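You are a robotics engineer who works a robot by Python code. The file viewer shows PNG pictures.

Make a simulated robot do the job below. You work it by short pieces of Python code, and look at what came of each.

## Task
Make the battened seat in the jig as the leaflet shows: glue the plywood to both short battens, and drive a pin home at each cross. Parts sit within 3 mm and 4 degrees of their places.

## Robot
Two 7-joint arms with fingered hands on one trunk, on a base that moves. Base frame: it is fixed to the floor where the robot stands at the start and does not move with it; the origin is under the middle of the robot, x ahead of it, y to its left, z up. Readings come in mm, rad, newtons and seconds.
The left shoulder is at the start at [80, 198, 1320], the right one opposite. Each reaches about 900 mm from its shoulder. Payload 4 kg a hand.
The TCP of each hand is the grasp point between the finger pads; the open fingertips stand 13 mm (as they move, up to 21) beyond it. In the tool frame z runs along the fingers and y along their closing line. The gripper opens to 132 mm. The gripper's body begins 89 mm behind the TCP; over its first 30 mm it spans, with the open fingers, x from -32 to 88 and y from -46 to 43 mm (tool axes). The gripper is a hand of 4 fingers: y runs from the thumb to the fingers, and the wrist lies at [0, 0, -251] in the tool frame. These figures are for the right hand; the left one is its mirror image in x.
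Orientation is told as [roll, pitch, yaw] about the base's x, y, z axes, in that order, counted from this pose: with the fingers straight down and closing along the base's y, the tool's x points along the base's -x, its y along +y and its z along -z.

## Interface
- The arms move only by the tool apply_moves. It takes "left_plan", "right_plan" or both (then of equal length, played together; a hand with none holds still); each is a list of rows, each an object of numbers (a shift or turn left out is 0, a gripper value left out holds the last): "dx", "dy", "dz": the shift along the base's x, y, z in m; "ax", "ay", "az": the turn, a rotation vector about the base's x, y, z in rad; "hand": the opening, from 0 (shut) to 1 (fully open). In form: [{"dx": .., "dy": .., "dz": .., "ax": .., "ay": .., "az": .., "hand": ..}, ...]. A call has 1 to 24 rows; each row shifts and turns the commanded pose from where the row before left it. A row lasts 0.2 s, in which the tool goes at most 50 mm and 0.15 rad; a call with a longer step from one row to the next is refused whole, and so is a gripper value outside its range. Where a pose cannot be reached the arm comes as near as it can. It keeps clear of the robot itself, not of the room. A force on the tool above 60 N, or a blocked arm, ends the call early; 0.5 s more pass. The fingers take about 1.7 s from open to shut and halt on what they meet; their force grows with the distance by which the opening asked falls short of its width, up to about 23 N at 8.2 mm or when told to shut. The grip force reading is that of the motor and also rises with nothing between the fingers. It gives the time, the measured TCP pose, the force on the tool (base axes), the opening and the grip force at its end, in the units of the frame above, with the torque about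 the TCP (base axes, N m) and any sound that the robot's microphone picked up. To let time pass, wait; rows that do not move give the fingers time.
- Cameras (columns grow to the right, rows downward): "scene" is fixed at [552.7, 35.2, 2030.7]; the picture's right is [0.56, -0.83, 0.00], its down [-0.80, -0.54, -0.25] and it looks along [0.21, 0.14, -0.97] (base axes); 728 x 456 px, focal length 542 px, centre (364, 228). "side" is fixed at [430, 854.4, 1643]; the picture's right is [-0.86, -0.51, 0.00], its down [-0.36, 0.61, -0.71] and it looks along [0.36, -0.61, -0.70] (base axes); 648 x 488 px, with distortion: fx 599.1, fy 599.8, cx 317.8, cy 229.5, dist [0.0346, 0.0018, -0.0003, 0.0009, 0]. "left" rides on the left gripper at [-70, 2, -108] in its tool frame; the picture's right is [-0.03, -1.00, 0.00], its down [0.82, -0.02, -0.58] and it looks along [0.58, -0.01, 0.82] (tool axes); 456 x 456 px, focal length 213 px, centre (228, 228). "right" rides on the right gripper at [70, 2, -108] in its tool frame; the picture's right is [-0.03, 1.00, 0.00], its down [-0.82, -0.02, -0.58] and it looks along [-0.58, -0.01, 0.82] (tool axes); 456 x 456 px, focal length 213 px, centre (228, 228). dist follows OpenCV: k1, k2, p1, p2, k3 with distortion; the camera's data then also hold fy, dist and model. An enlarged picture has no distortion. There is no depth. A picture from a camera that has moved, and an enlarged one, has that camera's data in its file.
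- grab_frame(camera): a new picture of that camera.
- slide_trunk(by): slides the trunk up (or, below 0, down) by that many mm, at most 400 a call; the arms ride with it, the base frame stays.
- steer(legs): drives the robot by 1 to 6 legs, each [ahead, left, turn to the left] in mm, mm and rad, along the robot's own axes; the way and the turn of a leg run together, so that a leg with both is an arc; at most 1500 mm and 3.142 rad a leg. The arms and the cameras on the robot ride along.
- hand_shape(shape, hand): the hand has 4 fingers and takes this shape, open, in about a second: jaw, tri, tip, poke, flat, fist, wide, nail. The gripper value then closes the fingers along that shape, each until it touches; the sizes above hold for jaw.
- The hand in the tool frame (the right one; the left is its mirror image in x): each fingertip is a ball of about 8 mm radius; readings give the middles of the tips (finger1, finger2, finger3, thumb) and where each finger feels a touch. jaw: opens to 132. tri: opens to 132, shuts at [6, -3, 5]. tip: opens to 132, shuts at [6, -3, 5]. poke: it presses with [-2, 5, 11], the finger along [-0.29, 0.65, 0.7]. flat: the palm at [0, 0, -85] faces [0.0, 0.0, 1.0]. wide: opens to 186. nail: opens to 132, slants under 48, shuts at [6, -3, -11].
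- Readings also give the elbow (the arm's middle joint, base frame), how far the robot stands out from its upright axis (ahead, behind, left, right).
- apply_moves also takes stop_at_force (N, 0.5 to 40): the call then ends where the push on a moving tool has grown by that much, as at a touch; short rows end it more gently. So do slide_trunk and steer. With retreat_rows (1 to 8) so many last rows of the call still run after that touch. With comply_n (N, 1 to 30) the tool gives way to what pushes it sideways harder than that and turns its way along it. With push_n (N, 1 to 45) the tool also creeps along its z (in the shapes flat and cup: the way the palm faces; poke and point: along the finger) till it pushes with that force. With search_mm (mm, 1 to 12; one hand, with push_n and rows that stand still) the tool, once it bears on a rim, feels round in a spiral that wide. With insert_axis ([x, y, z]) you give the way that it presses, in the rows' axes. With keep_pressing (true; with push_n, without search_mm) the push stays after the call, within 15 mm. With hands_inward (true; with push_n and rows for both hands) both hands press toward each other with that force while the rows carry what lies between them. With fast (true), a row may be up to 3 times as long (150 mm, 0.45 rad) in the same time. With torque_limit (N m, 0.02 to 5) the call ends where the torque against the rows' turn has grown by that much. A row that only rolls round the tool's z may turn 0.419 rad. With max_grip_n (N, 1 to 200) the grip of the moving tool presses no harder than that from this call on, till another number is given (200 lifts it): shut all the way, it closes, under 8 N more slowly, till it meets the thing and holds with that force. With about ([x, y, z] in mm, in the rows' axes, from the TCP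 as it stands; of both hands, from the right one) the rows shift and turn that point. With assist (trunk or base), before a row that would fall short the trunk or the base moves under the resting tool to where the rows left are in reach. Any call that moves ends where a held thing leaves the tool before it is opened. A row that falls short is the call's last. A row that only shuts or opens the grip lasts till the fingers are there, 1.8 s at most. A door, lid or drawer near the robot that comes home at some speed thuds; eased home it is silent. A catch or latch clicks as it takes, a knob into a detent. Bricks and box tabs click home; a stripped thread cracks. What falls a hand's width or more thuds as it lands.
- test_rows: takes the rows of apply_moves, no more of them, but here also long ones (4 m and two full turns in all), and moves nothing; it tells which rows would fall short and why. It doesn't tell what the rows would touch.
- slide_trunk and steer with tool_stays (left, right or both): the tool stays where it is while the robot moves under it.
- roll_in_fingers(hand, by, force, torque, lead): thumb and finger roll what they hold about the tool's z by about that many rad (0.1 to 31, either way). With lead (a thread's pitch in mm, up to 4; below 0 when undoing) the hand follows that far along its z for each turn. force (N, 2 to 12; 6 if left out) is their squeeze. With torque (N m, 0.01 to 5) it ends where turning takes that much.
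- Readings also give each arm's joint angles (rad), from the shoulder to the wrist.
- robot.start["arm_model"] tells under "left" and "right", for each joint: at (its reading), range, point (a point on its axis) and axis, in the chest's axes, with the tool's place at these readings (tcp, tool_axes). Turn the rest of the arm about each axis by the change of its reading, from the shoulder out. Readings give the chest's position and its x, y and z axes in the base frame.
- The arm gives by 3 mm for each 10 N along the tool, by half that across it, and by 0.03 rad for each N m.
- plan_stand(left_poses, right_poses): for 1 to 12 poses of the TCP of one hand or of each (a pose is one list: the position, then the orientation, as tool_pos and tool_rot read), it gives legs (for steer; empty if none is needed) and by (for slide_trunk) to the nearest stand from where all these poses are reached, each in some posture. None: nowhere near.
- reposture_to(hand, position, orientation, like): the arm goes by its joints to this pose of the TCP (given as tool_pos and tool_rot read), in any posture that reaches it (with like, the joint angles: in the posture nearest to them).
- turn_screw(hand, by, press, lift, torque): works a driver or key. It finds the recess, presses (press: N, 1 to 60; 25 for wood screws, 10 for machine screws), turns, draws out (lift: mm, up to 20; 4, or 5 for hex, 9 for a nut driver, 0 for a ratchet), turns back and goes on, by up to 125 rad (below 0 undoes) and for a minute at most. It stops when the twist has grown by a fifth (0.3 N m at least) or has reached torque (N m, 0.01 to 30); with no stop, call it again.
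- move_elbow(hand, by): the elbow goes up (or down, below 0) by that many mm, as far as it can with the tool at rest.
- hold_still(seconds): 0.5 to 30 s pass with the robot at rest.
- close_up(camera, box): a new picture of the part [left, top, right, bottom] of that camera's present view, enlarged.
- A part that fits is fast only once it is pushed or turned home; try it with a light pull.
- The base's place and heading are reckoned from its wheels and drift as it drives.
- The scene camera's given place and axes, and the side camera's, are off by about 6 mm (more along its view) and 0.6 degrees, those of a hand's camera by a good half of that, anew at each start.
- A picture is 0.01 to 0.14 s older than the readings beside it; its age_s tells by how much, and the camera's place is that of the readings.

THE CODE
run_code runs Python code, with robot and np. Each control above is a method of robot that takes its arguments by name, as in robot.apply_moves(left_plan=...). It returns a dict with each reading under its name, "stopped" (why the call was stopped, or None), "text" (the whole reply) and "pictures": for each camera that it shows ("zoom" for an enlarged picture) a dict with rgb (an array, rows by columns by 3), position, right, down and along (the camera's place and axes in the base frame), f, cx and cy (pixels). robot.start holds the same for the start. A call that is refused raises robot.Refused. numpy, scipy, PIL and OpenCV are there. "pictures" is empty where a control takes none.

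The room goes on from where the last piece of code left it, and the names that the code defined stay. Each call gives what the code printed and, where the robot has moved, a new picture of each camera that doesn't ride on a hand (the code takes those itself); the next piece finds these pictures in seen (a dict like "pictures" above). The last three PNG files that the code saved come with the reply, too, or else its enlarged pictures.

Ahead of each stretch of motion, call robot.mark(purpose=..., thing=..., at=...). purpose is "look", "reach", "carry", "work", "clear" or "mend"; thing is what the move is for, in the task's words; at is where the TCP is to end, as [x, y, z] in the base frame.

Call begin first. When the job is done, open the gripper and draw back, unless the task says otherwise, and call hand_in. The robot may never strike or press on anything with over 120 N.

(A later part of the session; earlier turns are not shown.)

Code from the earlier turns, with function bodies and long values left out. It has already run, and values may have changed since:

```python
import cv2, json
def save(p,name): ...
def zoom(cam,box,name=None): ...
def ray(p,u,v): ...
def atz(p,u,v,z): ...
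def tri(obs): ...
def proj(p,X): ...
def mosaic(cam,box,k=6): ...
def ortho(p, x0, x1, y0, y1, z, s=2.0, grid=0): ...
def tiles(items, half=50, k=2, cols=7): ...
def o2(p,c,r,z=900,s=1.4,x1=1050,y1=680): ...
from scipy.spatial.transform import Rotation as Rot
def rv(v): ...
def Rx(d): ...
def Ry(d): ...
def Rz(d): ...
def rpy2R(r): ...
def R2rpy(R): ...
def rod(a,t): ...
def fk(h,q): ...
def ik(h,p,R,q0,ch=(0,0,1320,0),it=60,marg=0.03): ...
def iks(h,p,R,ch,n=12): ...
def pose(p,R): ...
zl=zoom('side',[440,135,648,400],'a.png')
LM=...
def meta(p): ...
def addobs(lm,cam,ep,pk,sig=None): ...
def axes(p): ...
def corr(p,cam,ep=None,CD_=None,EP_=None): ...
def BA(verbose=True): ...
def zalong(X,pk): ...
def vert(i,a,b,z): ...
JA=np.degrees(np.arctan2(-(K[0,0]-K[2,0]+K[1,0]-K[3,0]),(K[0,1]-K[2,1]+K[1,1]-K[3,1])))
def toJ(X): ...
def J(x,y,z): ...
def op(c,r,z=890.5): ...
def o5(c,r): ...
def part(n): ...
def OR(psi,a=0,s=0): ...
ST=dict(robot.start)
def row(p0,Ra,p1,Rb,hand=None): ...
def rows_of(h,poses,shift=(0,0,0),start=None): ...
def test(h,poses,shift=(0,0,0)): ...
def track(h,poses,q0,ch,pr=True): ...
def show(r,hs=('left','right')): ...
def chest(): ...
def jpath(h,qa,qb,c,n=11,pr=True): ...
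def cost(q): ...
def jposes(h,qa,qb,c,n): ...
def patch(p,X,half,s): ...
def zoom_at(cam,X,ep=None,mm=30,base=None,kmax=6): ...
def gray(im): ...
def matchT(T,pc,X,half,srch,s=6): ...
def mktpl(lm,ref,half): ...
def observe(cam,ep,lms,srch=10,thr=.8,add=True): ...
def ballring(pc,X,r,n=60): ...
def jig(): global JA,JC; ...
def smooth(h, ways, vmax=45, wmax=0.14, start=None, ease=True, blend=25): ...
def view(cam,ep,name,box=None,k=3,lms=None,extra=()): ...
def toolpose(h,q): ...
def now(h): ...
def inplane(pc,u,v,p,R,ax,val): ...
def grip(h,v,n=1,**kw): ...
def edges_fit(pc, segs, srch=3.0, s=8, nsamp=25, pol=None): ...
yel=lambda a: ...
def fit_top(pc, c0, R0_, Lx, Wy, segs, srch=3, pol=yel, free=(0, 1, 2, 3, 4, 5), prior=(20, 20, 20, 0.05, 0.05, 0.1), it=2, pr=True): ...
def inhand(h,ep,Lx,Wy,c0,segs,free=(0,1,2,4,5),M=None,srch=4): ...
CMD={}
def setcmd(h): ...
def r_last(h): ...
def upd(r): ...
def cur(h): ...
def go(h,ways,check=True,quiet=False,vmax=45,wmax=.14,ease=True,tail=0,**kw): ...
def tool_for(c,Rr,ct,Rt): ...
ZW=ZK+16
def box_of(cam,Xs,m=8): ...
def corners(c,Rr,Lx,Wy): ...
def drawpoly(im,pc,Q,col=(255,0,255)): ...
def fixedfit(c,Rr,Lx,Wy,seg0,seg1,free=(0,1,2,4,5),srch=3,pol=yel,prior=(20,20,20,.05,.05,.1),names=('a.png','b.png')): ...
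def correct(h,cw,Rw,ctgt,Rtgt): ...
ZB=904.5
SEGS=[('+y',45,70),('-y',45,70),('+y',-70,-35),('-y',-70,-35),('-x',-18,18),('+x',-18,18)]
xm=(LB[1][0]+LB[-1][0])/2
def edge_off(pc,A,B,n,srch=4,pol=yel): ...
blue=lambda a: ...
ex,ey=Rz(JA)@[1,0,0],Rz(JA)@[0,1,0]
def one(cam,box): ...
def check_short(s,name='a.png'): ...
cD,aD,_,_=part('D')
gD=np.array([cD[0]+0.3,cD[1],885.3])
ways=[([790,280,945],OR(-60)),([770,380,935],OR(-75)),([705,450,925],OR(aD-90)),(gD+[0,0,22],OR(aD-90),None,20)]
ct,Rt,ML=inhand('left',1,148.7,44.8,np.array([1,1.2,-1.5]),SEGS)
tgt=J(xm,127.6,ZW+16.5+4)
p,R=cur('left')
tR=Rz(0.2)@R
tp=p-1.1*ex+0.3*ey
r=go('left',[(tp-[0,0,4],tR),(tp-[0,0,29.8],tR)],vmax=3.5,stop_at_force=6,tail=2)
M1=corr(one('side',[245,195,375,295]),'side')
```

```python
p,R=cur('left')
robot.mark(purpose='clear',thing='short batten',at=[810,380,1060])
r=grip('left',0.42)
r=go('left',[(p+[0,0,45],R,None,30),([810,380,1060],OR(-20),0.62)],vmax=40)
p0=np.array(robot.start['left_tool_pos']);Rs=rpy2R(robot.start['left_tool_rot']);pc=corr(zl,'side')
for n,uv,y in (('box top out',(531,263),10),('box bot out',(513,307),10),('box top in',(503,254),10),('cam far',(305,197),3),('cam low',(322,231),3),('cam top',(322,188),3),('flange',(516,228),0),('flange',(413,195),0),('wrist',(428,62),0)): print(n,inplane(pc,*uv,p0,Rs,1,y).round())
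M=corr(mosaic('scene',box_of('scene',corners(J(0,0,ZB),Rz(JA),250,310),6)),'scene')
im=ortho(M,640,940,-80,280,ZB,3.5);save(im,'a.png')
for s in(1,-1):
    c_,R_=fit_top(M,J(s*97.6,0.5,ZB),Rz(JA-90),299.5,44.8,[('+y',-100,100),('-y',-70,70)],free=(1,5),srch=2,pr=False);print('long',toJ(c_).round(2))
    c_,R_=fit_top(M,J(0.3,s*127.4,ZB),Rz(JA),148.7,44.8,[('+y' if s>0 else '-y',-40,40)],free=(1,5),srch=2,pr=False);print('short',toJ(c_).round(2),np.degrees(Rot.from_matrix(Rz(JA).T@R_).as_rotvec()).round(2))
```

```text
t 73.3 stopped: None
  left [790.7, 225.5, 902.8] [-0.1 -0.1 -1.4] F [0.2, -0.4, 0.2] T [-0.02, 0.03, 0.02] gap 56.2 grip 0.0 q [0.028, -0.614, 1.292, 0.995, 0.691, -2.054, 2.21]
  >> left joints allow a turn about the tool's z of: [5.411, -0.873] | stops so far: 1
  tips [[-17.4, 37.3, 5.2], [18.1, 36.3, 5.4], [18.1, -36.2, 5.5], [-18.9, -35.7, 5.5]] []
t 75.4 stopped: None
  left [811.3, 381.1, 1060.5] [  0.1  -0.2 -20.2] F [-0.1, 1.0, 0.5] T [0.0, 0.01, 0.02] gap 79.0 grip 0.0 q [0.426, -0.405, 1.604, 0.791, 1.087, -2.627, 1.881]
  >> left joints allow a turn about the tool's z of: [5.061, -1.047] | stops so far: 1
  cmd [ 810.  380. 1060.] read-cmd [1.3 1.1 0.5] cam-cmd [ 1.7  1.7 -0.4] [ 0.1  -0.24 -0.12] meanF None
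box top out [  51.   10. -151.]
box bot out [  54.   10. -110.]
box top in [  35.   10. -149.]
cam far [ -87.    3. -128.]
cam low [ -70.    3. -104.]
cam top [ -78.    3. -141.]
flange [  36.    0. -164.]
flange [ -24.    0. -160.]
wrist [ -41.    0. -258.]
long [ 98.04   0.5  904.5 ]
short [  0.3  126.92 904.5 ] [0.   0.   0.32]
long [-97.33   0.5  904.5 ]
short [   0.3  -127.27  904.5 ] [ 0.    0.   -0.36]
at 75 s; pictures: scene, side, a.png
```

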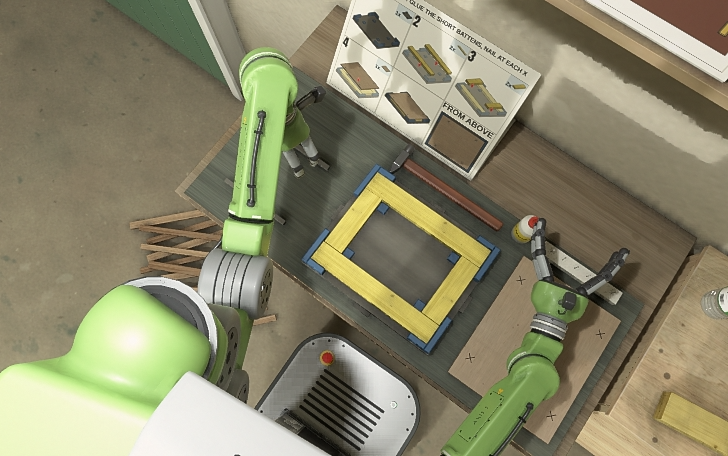

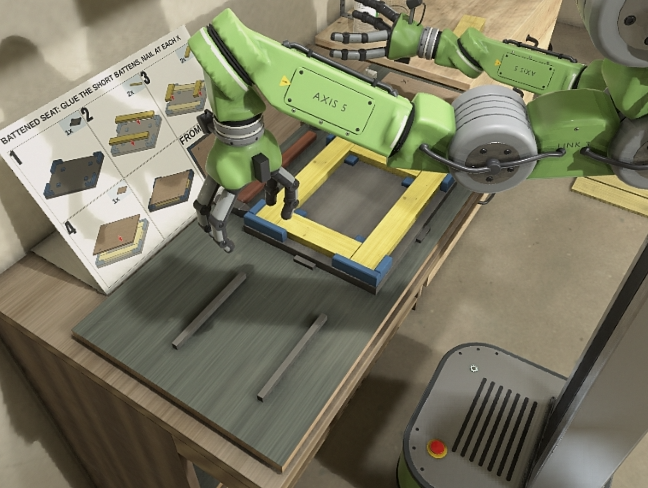

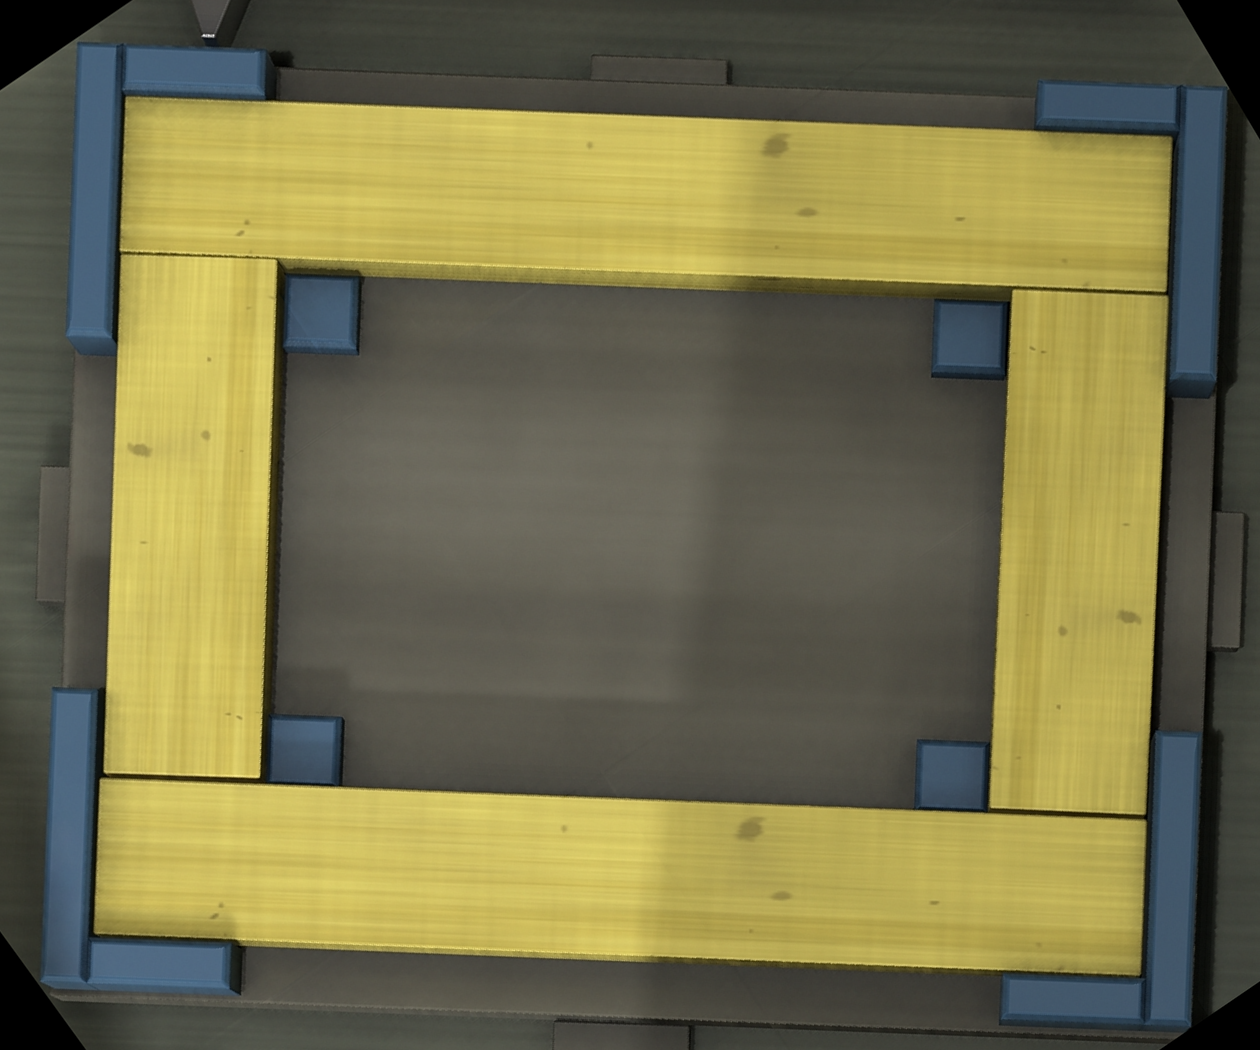

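```python
ZM=870.5
print(LM['GT'],LM['N0'],LM['X1'])
GB=np.array([LM['GT'][0],LM['GT'][1],ZM+59])
Rg=OR(25,72,180);zt=Rg[:,2];gG=GB-3*zt
tipT=Rg.T@(LM['GT']-gG);print('tip in tool',tipT.round(1))
def noz(X,psi,a=68,s=360): 
    R=OR(psi,a,s);return (np.array(X)-R@tipT,R)
pre=[(gG-40*zt+[0,0,60],Rg,0.6),(gG,Rg)]
carry=[(gG+[-5,0,85],Rg),([890,-35,1025],OR(55,75,200)),([850,-10,1020],OR(70,72,270)),noz(J(55,-127,ZB+25),80,s=350),noz(J(55,-127,ZB+6),80,s=350),noz(J(-55,-127,ZB+6),85,s=350),noz(J(-55,-127,ZB+25),85,s=350),noz(J(-55,127,ZB+25),70,s=350),noz(J(-55,127,ZB+6),70,s=350),noz(J(55,127,ZB+6),60,s=350)]
track('right',pre+carry,ST['right_joint angles'],chest())
print(test('right',pre+carry)['text'])
```

```text
[981.39329632 -92.40889951 999.37556649] [ 979.47696722 -165.17961068  901.15567583] [ 890.2495842  -142.93502885  878.18316091]
tip in tool [ 66.5  -0.  -18.6]
[ 944. -110. 1003.] [ 0.11 -0.82  1.29  0.98  1.34 -0.66  0.44] err 0.0/0.0 elb [ 431. -178. 1154.]
[979. -94. 930.] [ 0.05 -0.48  0.96  0.83  1.52 -0.54  0.18] err 0.0/0.0 elb [ 477. -181. 1121.]
[ 974.  -94. 1015.] [ 0.05 -0.74  1.34  0.86  1.26 -0.6   0.51] err 0.0/0.0 elb [ 458. -180. 1160.]
[ 890  -35 1025] [ 0.18 -0.68  1.19  1.01  1.68 -1.34  0.09] err 0.0/0.0 elb [ 453. -181. 1142.]
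[ 850  -10 1020] [ 0.17 -0.53  0.99  1.15  1.76 -1.69 -0.97] err 0.0/0.0 elb [ 466. -183. 1123.]
[855.   9. 983.] [ 0.11 -0.24  0.69  1.15  1.77 -1.85 -2.33] err 0.0/0.0 elb [ 510. -186. 1104.]
[855.   9. 964.] [ 0.11 -0.22  0.65  1.11  1.76 -1.82 -2.39] err 0.0/0.0 elb [ 512. -187. 1101.]
[742.  15. 964.] [ 0.14 -0.57  0.74  1.38  1.83 -1.97 -2.36] err 0.0/0.0 elb [ 420. -176. 1101.]
[742.  15. 983.] [ 0.14 -0.59  0.78  1.41  1.85 -2.   -2.3 ] err 0.0/0.0 elb [ 418. -175. 1104.]
[762. 263. 983.] [-0.76 -0.41  0.73  1.3   0.98 -0.73 -2.08] err 0.0/0.0 elb [ 459. -166. 1100.]
[762. 263. 964.] [-0.76 -0.38  0.67  1.27  1.02 -0.68 -2.15] err 0.0/0.0 elb [ 460. -165. 1096.]
[877. 254. 964.] [-0.63 -0.13  0.61  1.06  0.98 -0.62 -2.14] err 0.0/0.0 elb [ 516. -128. 1103.]
every row is in reach
right fingertips at the last pose, as now bent (base frame): [[814.0, 294.0, 957.0], [826.0, 302.0, 990.0], [947.0, 221.0, 967.0], [935.0, 212.0, 934.0]]
at 75 s; pictures: scene, side
```

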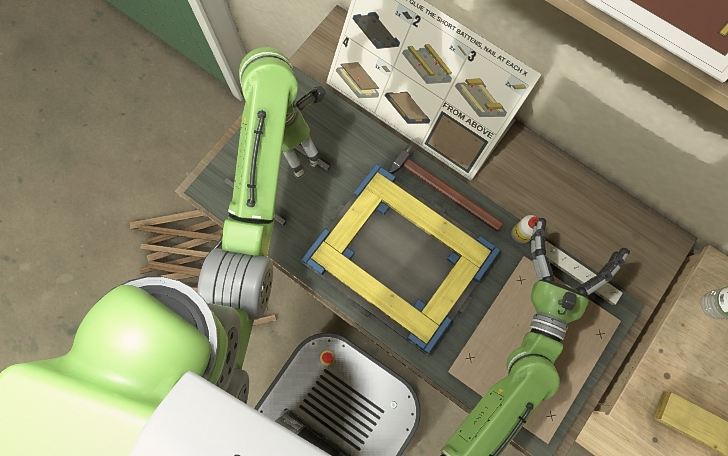

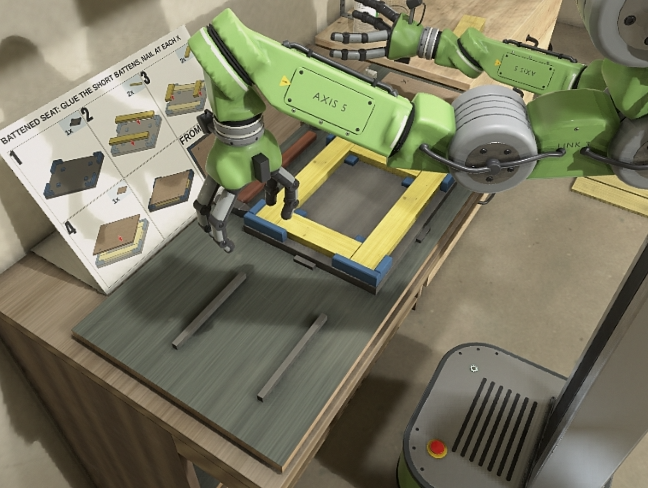

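```python
setcmd('right')
robot.mark(purpose='reach',thing='glue bottle',at=gG.tolist())
r=go('right',[(gG-42*zt+[0,0,40],Rg,0.56)],vmax=35,tail=1)
MR=view('right',1,'a.png',lms=['GT','N0','N1','N2','H0','H1','H2','X1','K3'],extra=[('b',GB),('b0',GB-[0,0,59])])
```

```text
t 77.3 stopped: None
  right [943.3, -111.0, 983.9] [  -0.1   71.8 -155. ] F [0.4, 0.2, 0.5] T [-0.01, -0.03, -0.02] gap 72.7 grip 0.1 q [0.12, -0.752, 1.173, 0.986, 1.407, -0.653, 0.363]
  >> right joints allow a turn about the tool's z of: [1.047, -3.665] | stops so far: 1
  cmd [ 942.6 -110.5  983.4] read-cmd [ 0.7 -0.5  0.5] cam-cmd [-0.8  0.2  0.6] [0.06 0.25 0.14] meanF None
at 77 s; pictures: scene, side, a.png
```

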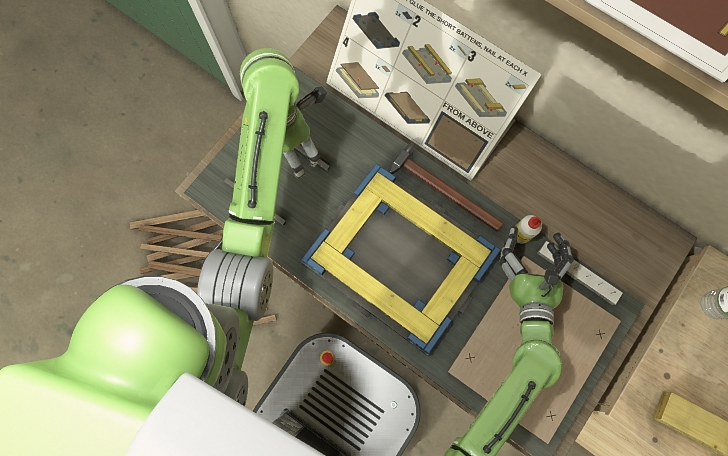

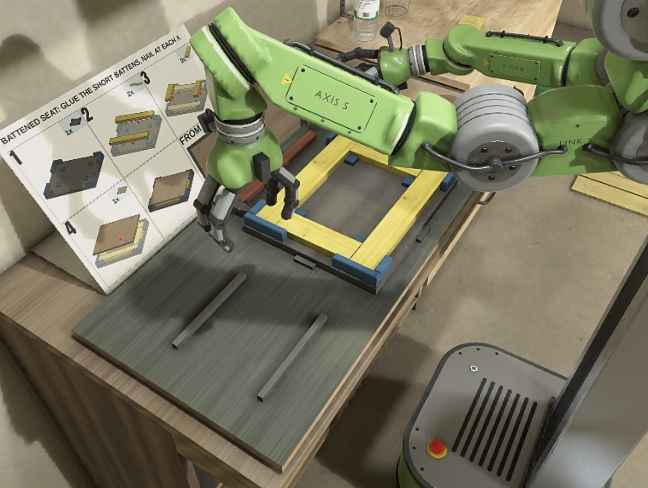

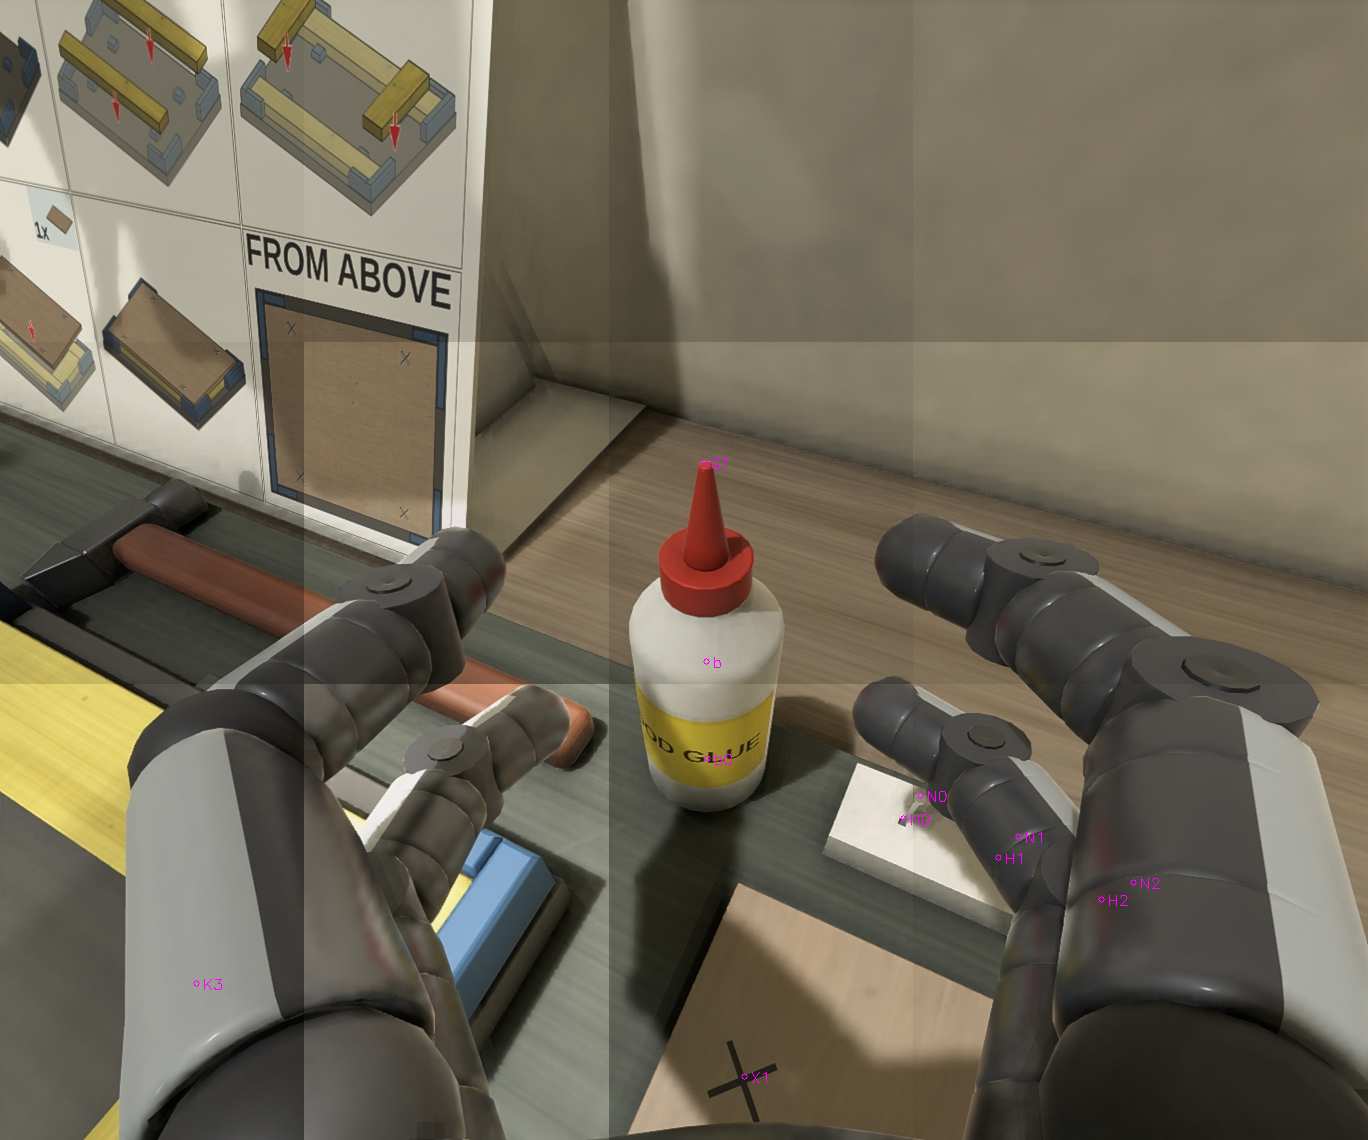

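```python
addobs('GT','right',1,(MR,706.5,464),2);addobs('X1','right',1,(MR,742.5,1081.5),2);addobs('H0','right',1,(MR,903,822),2)
r=go('right',[(gG-12*zt+[0,0,14],Rg)],vmax=25,quiet=True,check=False)
r=go('right',[(gG,Rg)],vmax=5,stop_at_force=4)
assert not r['stopped']
r=grip('right',0.0,max_grip_n=5)
Z=robot.grab_frame(camera='right')['pictures']['right'];save(cv2.resize(Z['rgb'],None,fx=2,fy=2,interpolation=cv2.INTER_CUBIC),'a.png')
```

```text
t 80.0 stopped: None
  right [979.5, -93.8, 929.5] [  -0.1   71.8 -154.9] F [-0.5, 0.1, 0.0] T [-0.01, 0.03, 0.0] gap 74.7 grip 0.1 q [0.052, -0.461, 0.911, 0.857, 1.534, -0.546, 0.173]
  >> right joints allow a turn about the tool's z of: [3.491, -3.491] | stops so far: 1
  cmd [978.8 -93.6 930.4] read-cmd [ 0.7 -0.2 -0.9] cam-cmd [-0.1  0.8  0.9] [0.   0.19 0.19] meanF None
t 81.9 stopped: None
  right [979.6, -93.8, 929.7] [   0.    71.8 -154.9] F [0.4, 0.6, 0.6] T [0.0, 0.0, 0.04] gap 35.0 grip 5.1 q [0.051, -0.461, 0.913, 0.857, 1.532, -0.546, 0.175]
  >> right joints allow a turn about the tool's z of: [3.491, -3.491] | stops so far: 1
  tips [[18.3, 26.3, 5.0], [-18.0, 28.3, 5.7], [-18.1, -27.0, 5.5], [17.9, -25.2, 5.6]] [('right_touch', [[18.1, 20.8, 4.5], [-17.7, 22.2, 6.5], [-19.0, -20.2, 4.4], [18.5, -19.5, 2.4]])]
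at 82 s; pictures: scene, side, a.png
```

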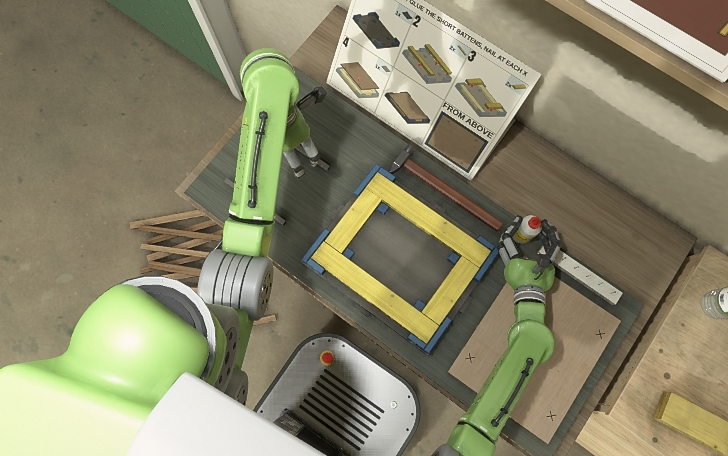

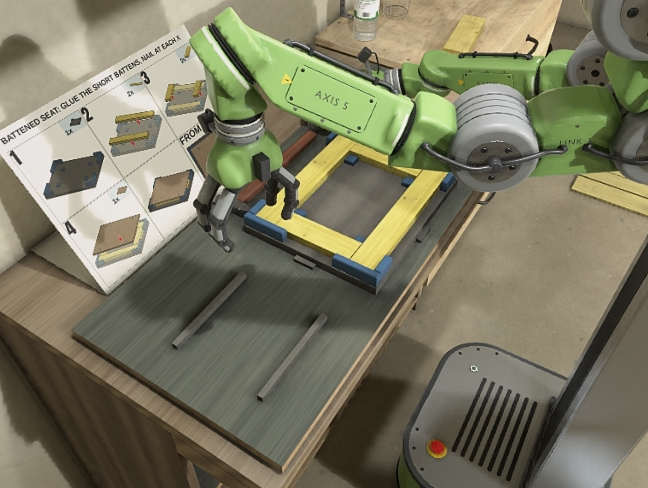

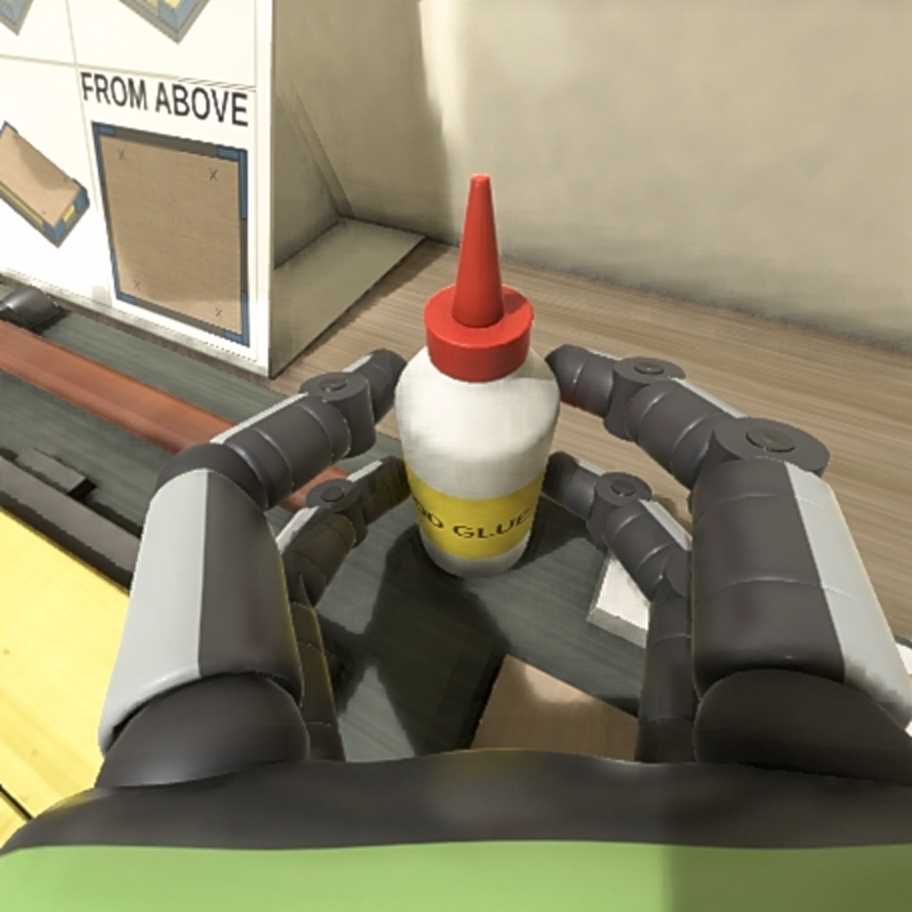

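```python
def tip_px():
    Z=one('right',[170,20,320,170]);a=Z['rgb'].astype(int);m=(a[...,0]>1.7*a[...,1])&(a[...,0]>1.7*a[...,2])&(a[...,0]>60)
    m=cv2.morphologyEx(m.astype(np.uint8),cv2.MORPH_OPEN,np.ones((3,3)));ys,xs=np.nonzero(m);y0=ys.min();x0=xs[ys<y0+8].mean()
    pp,RR=toolpose('right',Z);o,d=ray(corr(Z,'right',1),x0,y0+3);o=RR.T@(o-pp);d=RR.T@d
    X=o+d*((tipT-o)@d);return X.round(1)
print(tip_px(),tipT.round(1))
robot.mark(purpose='carry',thing='glue bottle',at=noz(J(55,-127,ZB+6),80,s=350)[0].tolist())
r=go('right',[(gG+[0,0,10],Rg,None,10),(gG+[-5,0,80],Rg)],vmax=30,tail=2)
print(tip_px(),r['right_touch'])
Z=robot.grab_frame(camera='right')['pictures']['right'];save(Z,'a.png')
```

```text
[ 65.9   1.5 -18.7] [ 66.5  -0.  -18.6]
t 83.5 stopped: None
  right [975.0, -93.8, 1008.7] [  -0.2   71.8 -155.2] F [-0.1, -1.0, -1.2] T [0.02, 0.01, 0.03] gap 35.5 grip 4.9 q [0.052, -0.702, 1.258, 0.908, 1.271, -0.606, 0.506]
  >> right joints allow a turn about the tool's z of: [2.793, -3.84] | stops so far: 1
  cmd [ 973.8  -93.6 1010.4] read-cmd [ 1.2 -0.2 -1.7] cam-cmd [ 0.8  0.2 -0.3] [0.03 0.32 0.16] meanF [-0.15, -0.01, -0.95]
[ 65.4   1.6 -18.7] [[18.4, 21.4, 2.3], [-17.4, 22.1, 5.2], [-19.2, -20.5, 4.6], [17.2, -19.4, 2.0]]
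at 84 s; pictures: scene, side, a.png
```

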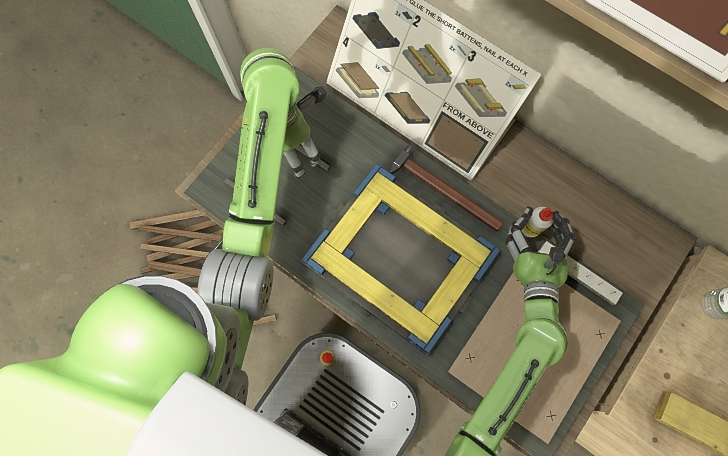

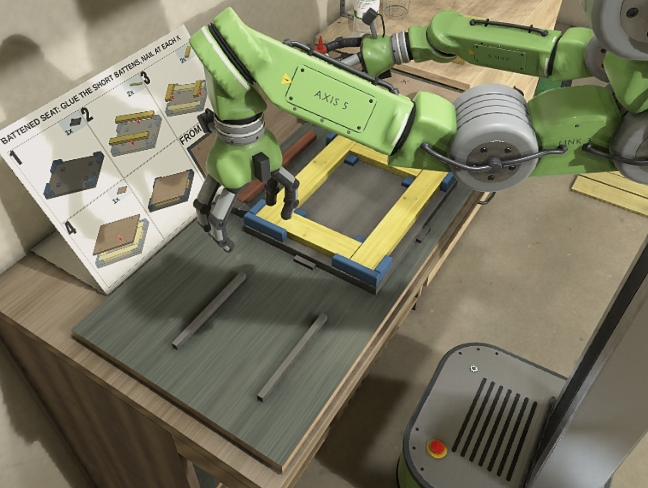

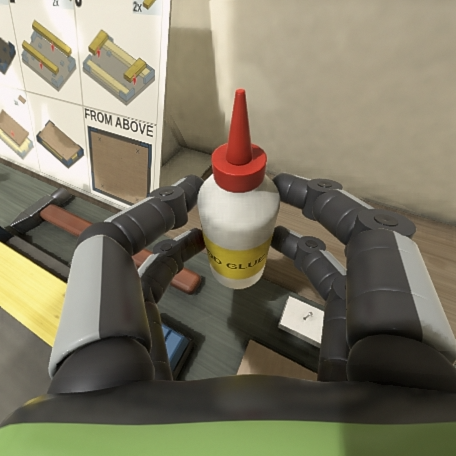

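```python
tipT=np.array([65.6,1.3,-18.7])
up_t=Rg.T@[0,0,1]
HP={'cam':[88,2,-128],'cam2':[72,2,-103],'camL':[85,17,-125],'camR':[85,-14,-125],'box':[-54,0,-112],'pipL':[28,66,-52],'pipR':[28,-66,-52],'pipL2':[-28,66,-52],'pipR2':[-28,-66,-52],'base':tipT-129*up_t,'tip':tipT}
def lowest(ps):
    for k,v in HP.items():
        X=np.array([p+R@np.array(v,float) for p,R,*_ in ps]);i=X[:,2].argmin();print(k,X[i].round(),end='; ')
    print()
ways=[([900,-30,1015],OR(52,74,205)),noz(J(45,-127,ZB+110),68,74,265),noz(J(52,-127,ZB+60),76,70,310),noz(J(55,-127,ZB+22),80,68,355),noz(J(55,-127,ZB+9),80,68,355)+(None,12)]
ps=smooth('right',ways,vmax=35);lowest(ps);print(np.array([p+R@tipT for p,R,_ in ps]).round()[::2]);print(len(ps))
r=go('right',ways,vmax=35,tail=1)
print(tip_px(),r['right_touch'])
Z=one('right',[100,0,380,280]);save(cv2.resize(Z['rgb'],None,fx=2,fy=2,interpolation=cv2.INTER_CUBIC),'a.png')
```

```text
cam [ 815. -138.  934.]; cam2 [ 821. -109.  939.]; camL [ 801. -131.  937.]; camR [ 831. -137.  934.]; box [ 853. -147.  992.]; pipL [774. -34. 966.]; pipR [870. -91. 947.]; pipL2 [ 947. -174. 1002.]; pipR2 [867. -99. 949.]; base [971. -89. 950.]; tip [837. -30. 913.]; 
[[ 968.  -86. 1079.]
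 [ 932.  -55. 1080.]
 [ 894.  -26. 1079.]
 [ 869.  -14. 1072.]
 [ 853.  -14. 1059.]
 [ 840.  -18. 1043.]
 [ 831.  -24. 1026.]
 [ 825.  -29. 1008.]
 [ 825.  -29.  991.]
 [ 828.  -29.  975.]
 [ 833.  -31.  959.]
 [ 832.  -32.  944.]
 [ 834.  -31.  932.]
 [ 837.  -30.  919.]]
28
t 89.8 stopped: None
  right [851.6, 10.1, 966.4] [ 12.3 -67.4  67. ] F [0.6, -1.5, -2.3] T [-0.01, 0.01, 0.03] gap 35.5 grip 5.3 q [0.115, -0.187, 0.55, 1.203, 1.768, -1.838, -2.461]
  >> right joints allow a turn about the tool's z of: [5.934, -0.524] | stops so far: 1
  cmd [850.7   9.7 967. ] read-cmd [ 0.9  0.4 -0.6] cam-cmd [0.4 0.1 1.7] [0.07 0.04 0.21] meanF None
[ 64.5   1.6 -18.8] [[17.9, 19.5, 2.7], [-17.9, 22.3, 5.9], [-19.3, -21.1, 4.9], [17.8, -20.2, 2.7]]
at 90 s; pictures: scene, side, a.png
```

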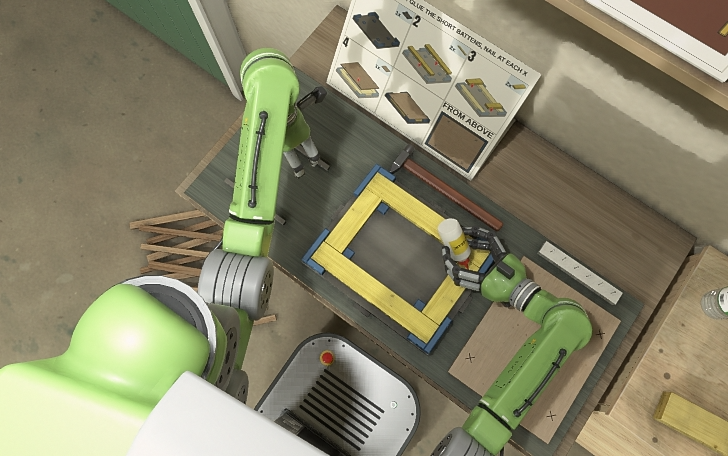

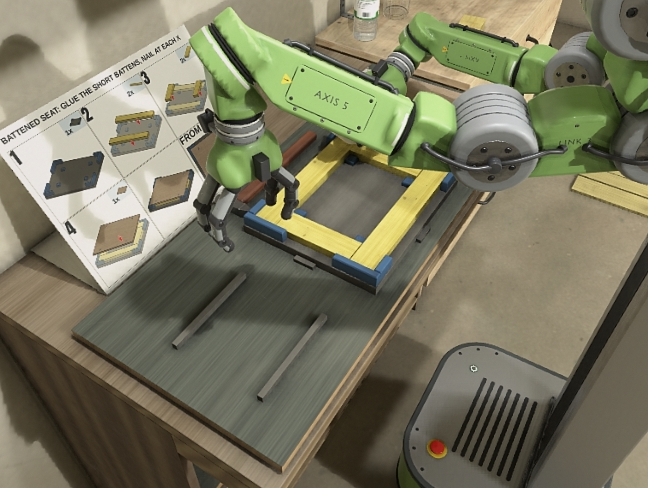

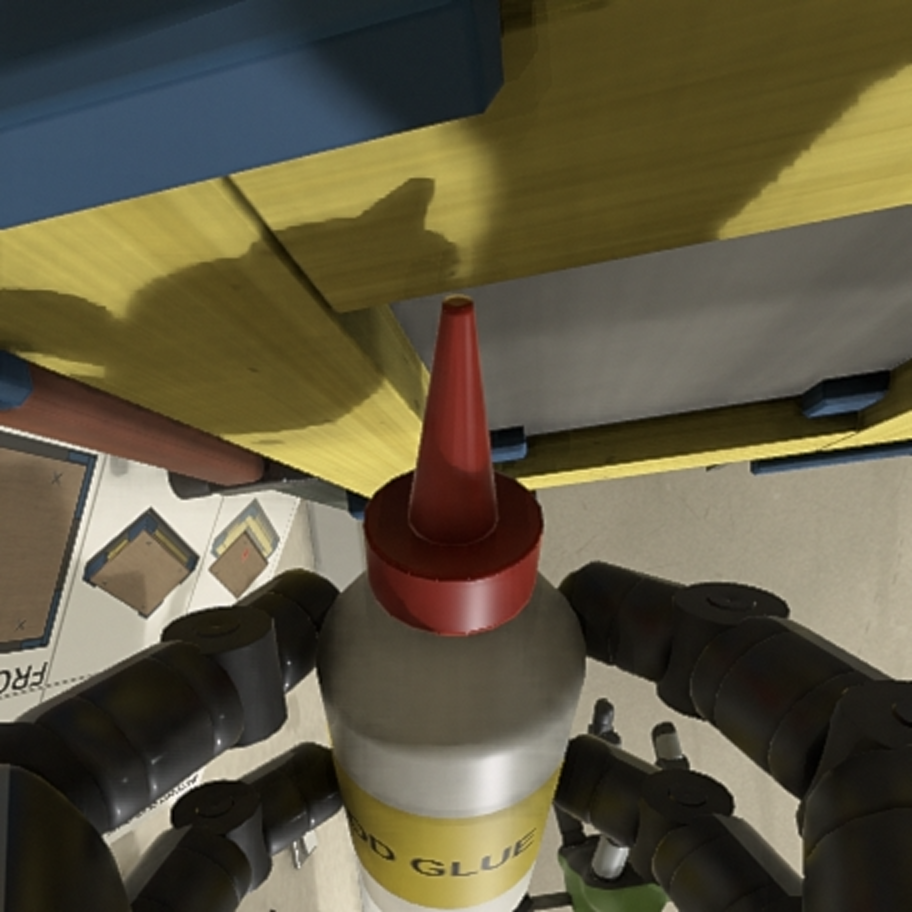

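```python
tipT=np.array([64.8,1.4,-18.7])
def bead(x0,x1,y,psi0,psi1,F,v=5,z=7,s=355,release=True):
    n=int(round(abs(x1-x0)/v));ps=[noz(J(x0+(x1-x0)*k/n,y,ZB+z),psi0+(psi1-psi0)*k/n,68,s)+(0.0,) for k in range(1,n+1)]
    r=robot.apply_moves(right_plan=rows_of('right',ps),max_grip_n=F);upd(r);CMD['right']=ps[-1][:2]
    if release: r2=robot.apply_moves(right_plan=[{'dx':0.0}],max_grip_n=5)
    show(r,('right',))
    if release: show(r2,('right',))
    if r['stopped']: setcmd('right')
robot.mark(purpose='work',thing='glue on the short batten',at=noz(J(-55,-127,ZB+7),85,s=355)[0].tolist())
bead(55,20,-127,80,81.5,12)
Z=one('right',[100,0,380,280]);save(cv2.resize(Z['rgb'],None,fx=2,fy=2,interpolation=cv2.INTER_CUBIC),'a.png')
zoom('scene',[420,230,520,310],'b.png');
```

```text
t 91.6 stopped: None
  right [815.4, 10.1, 964.4] [ 12.  -67.5  68.4] F [0.4, 0.0, -1.4] T [0.02, 0.04, -0.01] gap 35.6 grip 12.6 q [0.126, -0.298, 0.572, 1.293, 1.787, -1.88, -2.452]
  >> right joints allow a turn about the tool's z of: [5.934, -0.524] | stops so far: 1
t 92.3 stopped: None
  right [815.6, 10.5, 964.4] [ 12.  -67.5  68.4] F [0.0, -0.9, -0.8] T [0.01, -0.01, -0.01] gap 35.6 grip 6.4 q [0.124, -0.298, 0.572, 1.292, 1.789, -1.878, -2.452]
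  >> right joints allow a turn about the tool's z of: [5.934, -0.524] | stops so far: 1
at 92 s; pictures: scene, side, a.png, b.png
```

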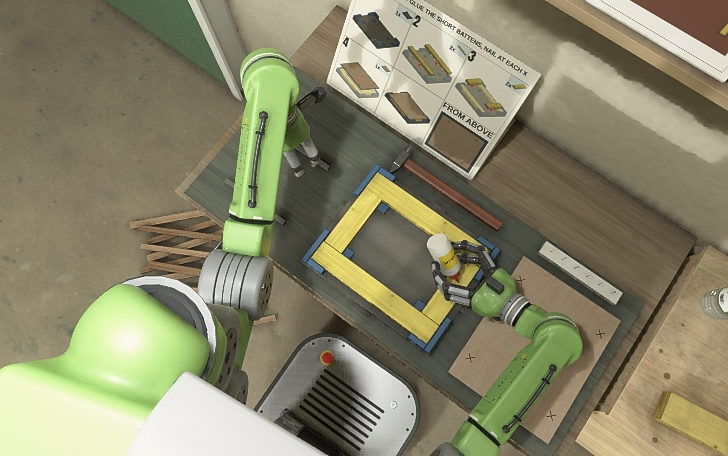

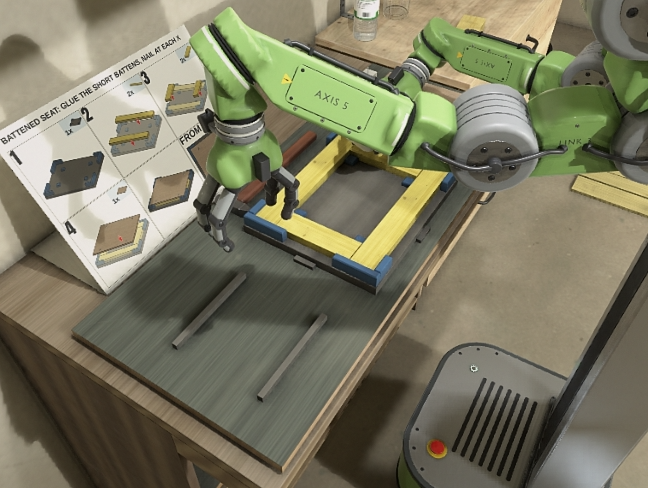

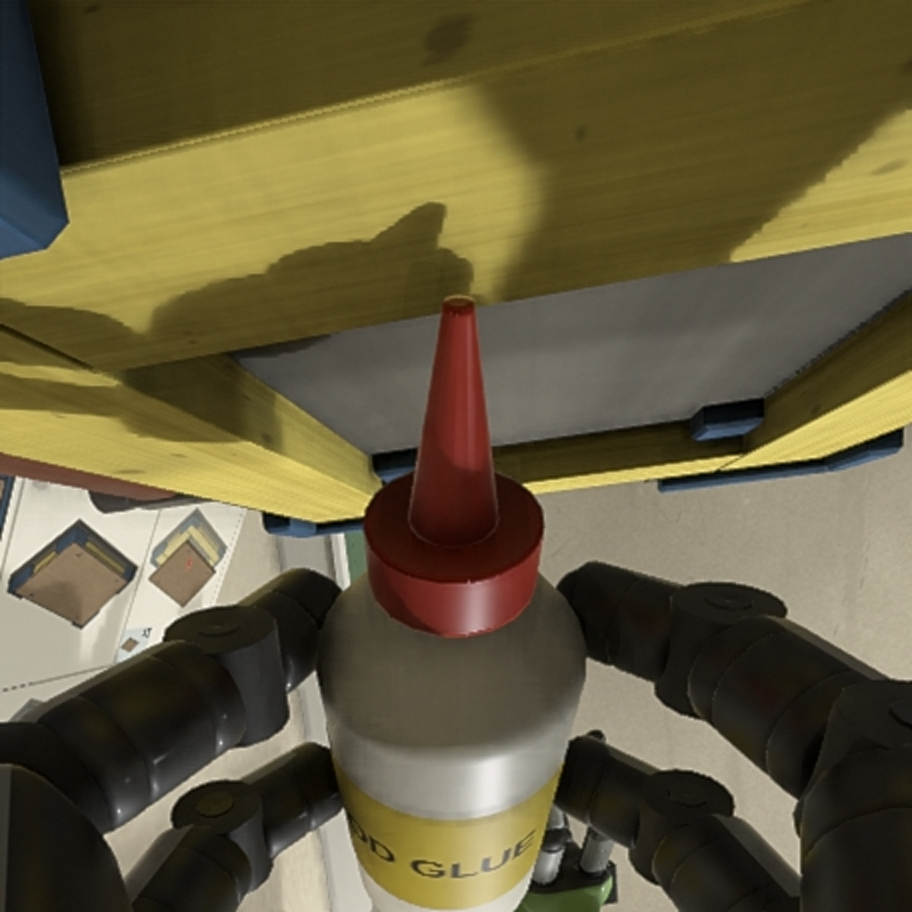

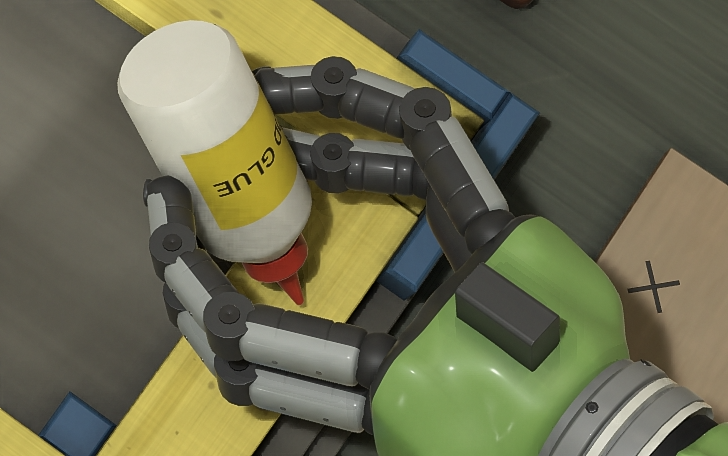

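```python
bead(20,-10,-127,81.5,83,200,v=3,z=6)
Z=one('right',[100,0,380,280]);save(cv2.resize(Z['rgb'],None,fx=2,fy=2,interpolation=cv2.INTER_CUBIC),'a.png')
zoom('scene',[410,240,510,320],'b.png');
```

```text
t 94.7 stopped: None
  right [783.6, 12.2, 963.4] [ 12.3 -67.3  69.7] F [0.2, 0.4, -1.6] T [0.01, 0.0, 0.0] gap 35.9 grip 22.8 q [0.131, -0.387, 0.59, 1.365, 1.805, -1.92, -2.44]
  >> right joints allow a turn about the tool's z of: [4.014, -0.524] | stops so far: 1
t 95.4 stopped: None
  right [783.8, 12.2, 963.3] [ 12.4 -67.3  69.7] F [0.3, 0.2, -0.3] T [-0.04, 0.01, -0.02] gap 35.3 grip 7.4 q [0.129, -0.387, 0.59, 1.363, 1.805, -1.92, -2.44]
  >> right joints allow a turn about the tool's z of: [4.014, -0.524] | stops so far: 1
at 95 s; pictures: scene, side, a.png, b.png
```

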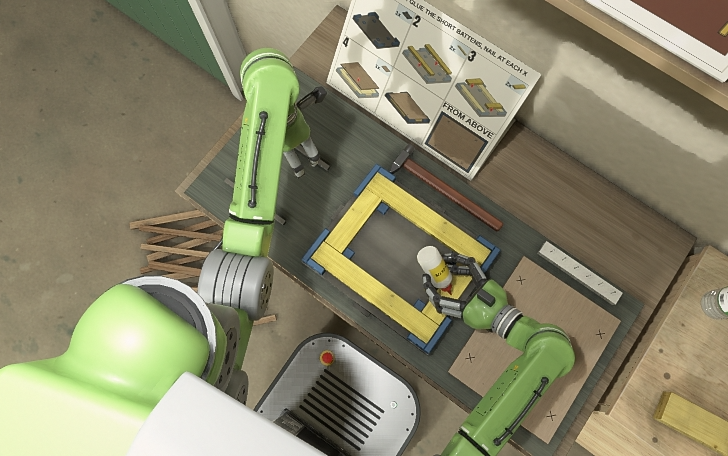

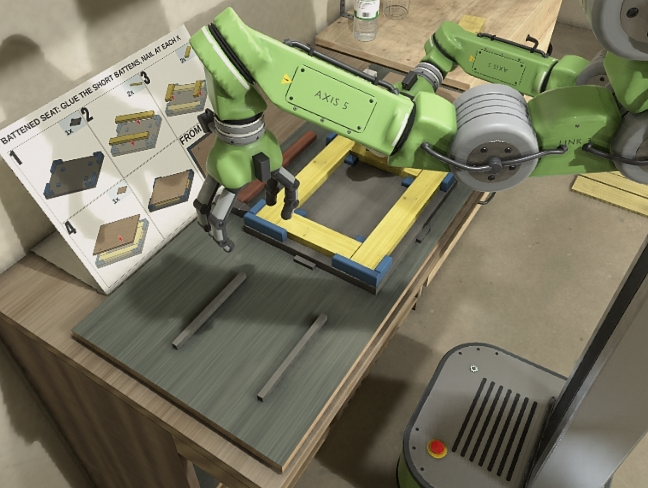

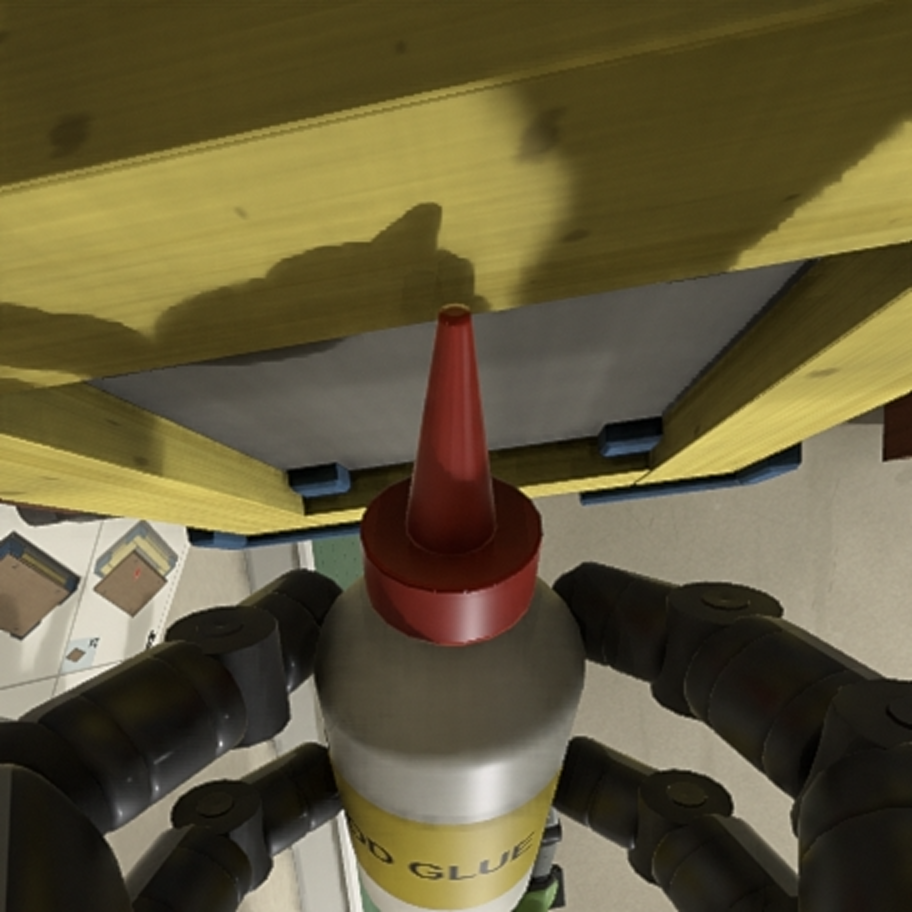

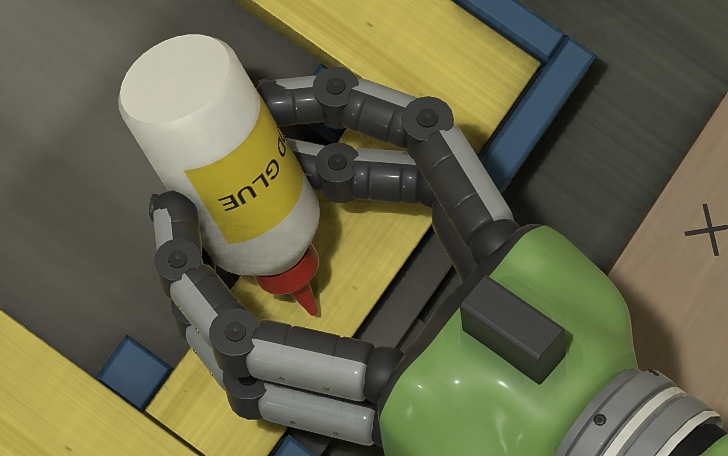

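```python
print(tip_px())
tipT=np.array([64.0,1.2,-18.7])
w1=noz(J(-10,-127,ZB+5),85,80,358);w2=noz(J(-10,-127,ZB-3),85,80,358)
lowest([w2])
r=go('right',[w1],wmax=.07)
r=go('right',[w2],vmax=1.5,stop_at_force=1.2)
p,R=cur('right');print(toJ(p+R@tipT),tip_px())
Z=one('right',[100,0,380,280]);save(cv2.resize(Z['rgb'],None,fx=2,fy=2,interpolation=cv2.INTER_CUBIC),'a.png')
```

```text
[ 63.8   1.3 -18.8]
cam [ 760. -139.  897.]; cam2 [ 763. -112.  908.]; camL [ 746. -134.  900.]; camR [ 777. -137.  899.]; box [ 771.  -99. 1034.]; pipL [706. -48. 945.]; pipR [837. -61. 940.]; pipL2 [ 709.  -39. 1000.]; pipR2 [840. -51. 996.]; base [ 781.   32. 1014.]; tip [771. -28. 900.]; 
t 96.8 stopped: None
  right [778.4, -0.2, 968.5] [ 11.  -79.8  73.9] F [0.3, 0.2, -0.8] T [-0.04, -0.01, -0.03] gap 35.6 grip 4.9 q [0.215, -0.302, 0.513, 1.222, 2.073, -2.059, -2.576]
  >> right joints allow a turn about the tool's z of: [5.934, -0.349] | stops so far: 1
  cmd [777.6   1.4 969.2] read-cmd [ 0.8 -1.6 -0.7] cam-cmd [ 1.1 -0.1  2.2] [ 0.05 -0.    0.06] meanF None
t 98.5 stopped: stopped in row 6 (right hand): the force on the tool changed by as much as was asked; the commanded pose now lies on the row's line, as far along as the tool got
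  right [778.7, -0.0, 964.9] [ 11.  -79.7  74. ] F [0.1, -0.7, -0.6] T [-0.01, 0.02, -0.01] gap 35.6 grip 4.9 q [0.216, -0.295, 0.503, 1.21, 2.07, -2.058, -2.588]
  >> right joints allow a turn about the tool's z of: [5.934, -0.349] | stops so far: 1 | stopped in row 6 (right hand): the force on the tool changed by as much as was asked; the commanded pose now lies on the row's line, as far along as the tool got
  cmd [777.6   0.5 965.1] read-cmd [ 1.1 -0.5 -0.2] cam-cmd [-1.1  0.5  0.2] [ 0.08 -0.04 -0.07] meanF None
[  -9.86293733 -127.95421729  905.39928176] [ 62.6   2.  -18.8]
at 98 s; pictures: scene, side, a.png
```

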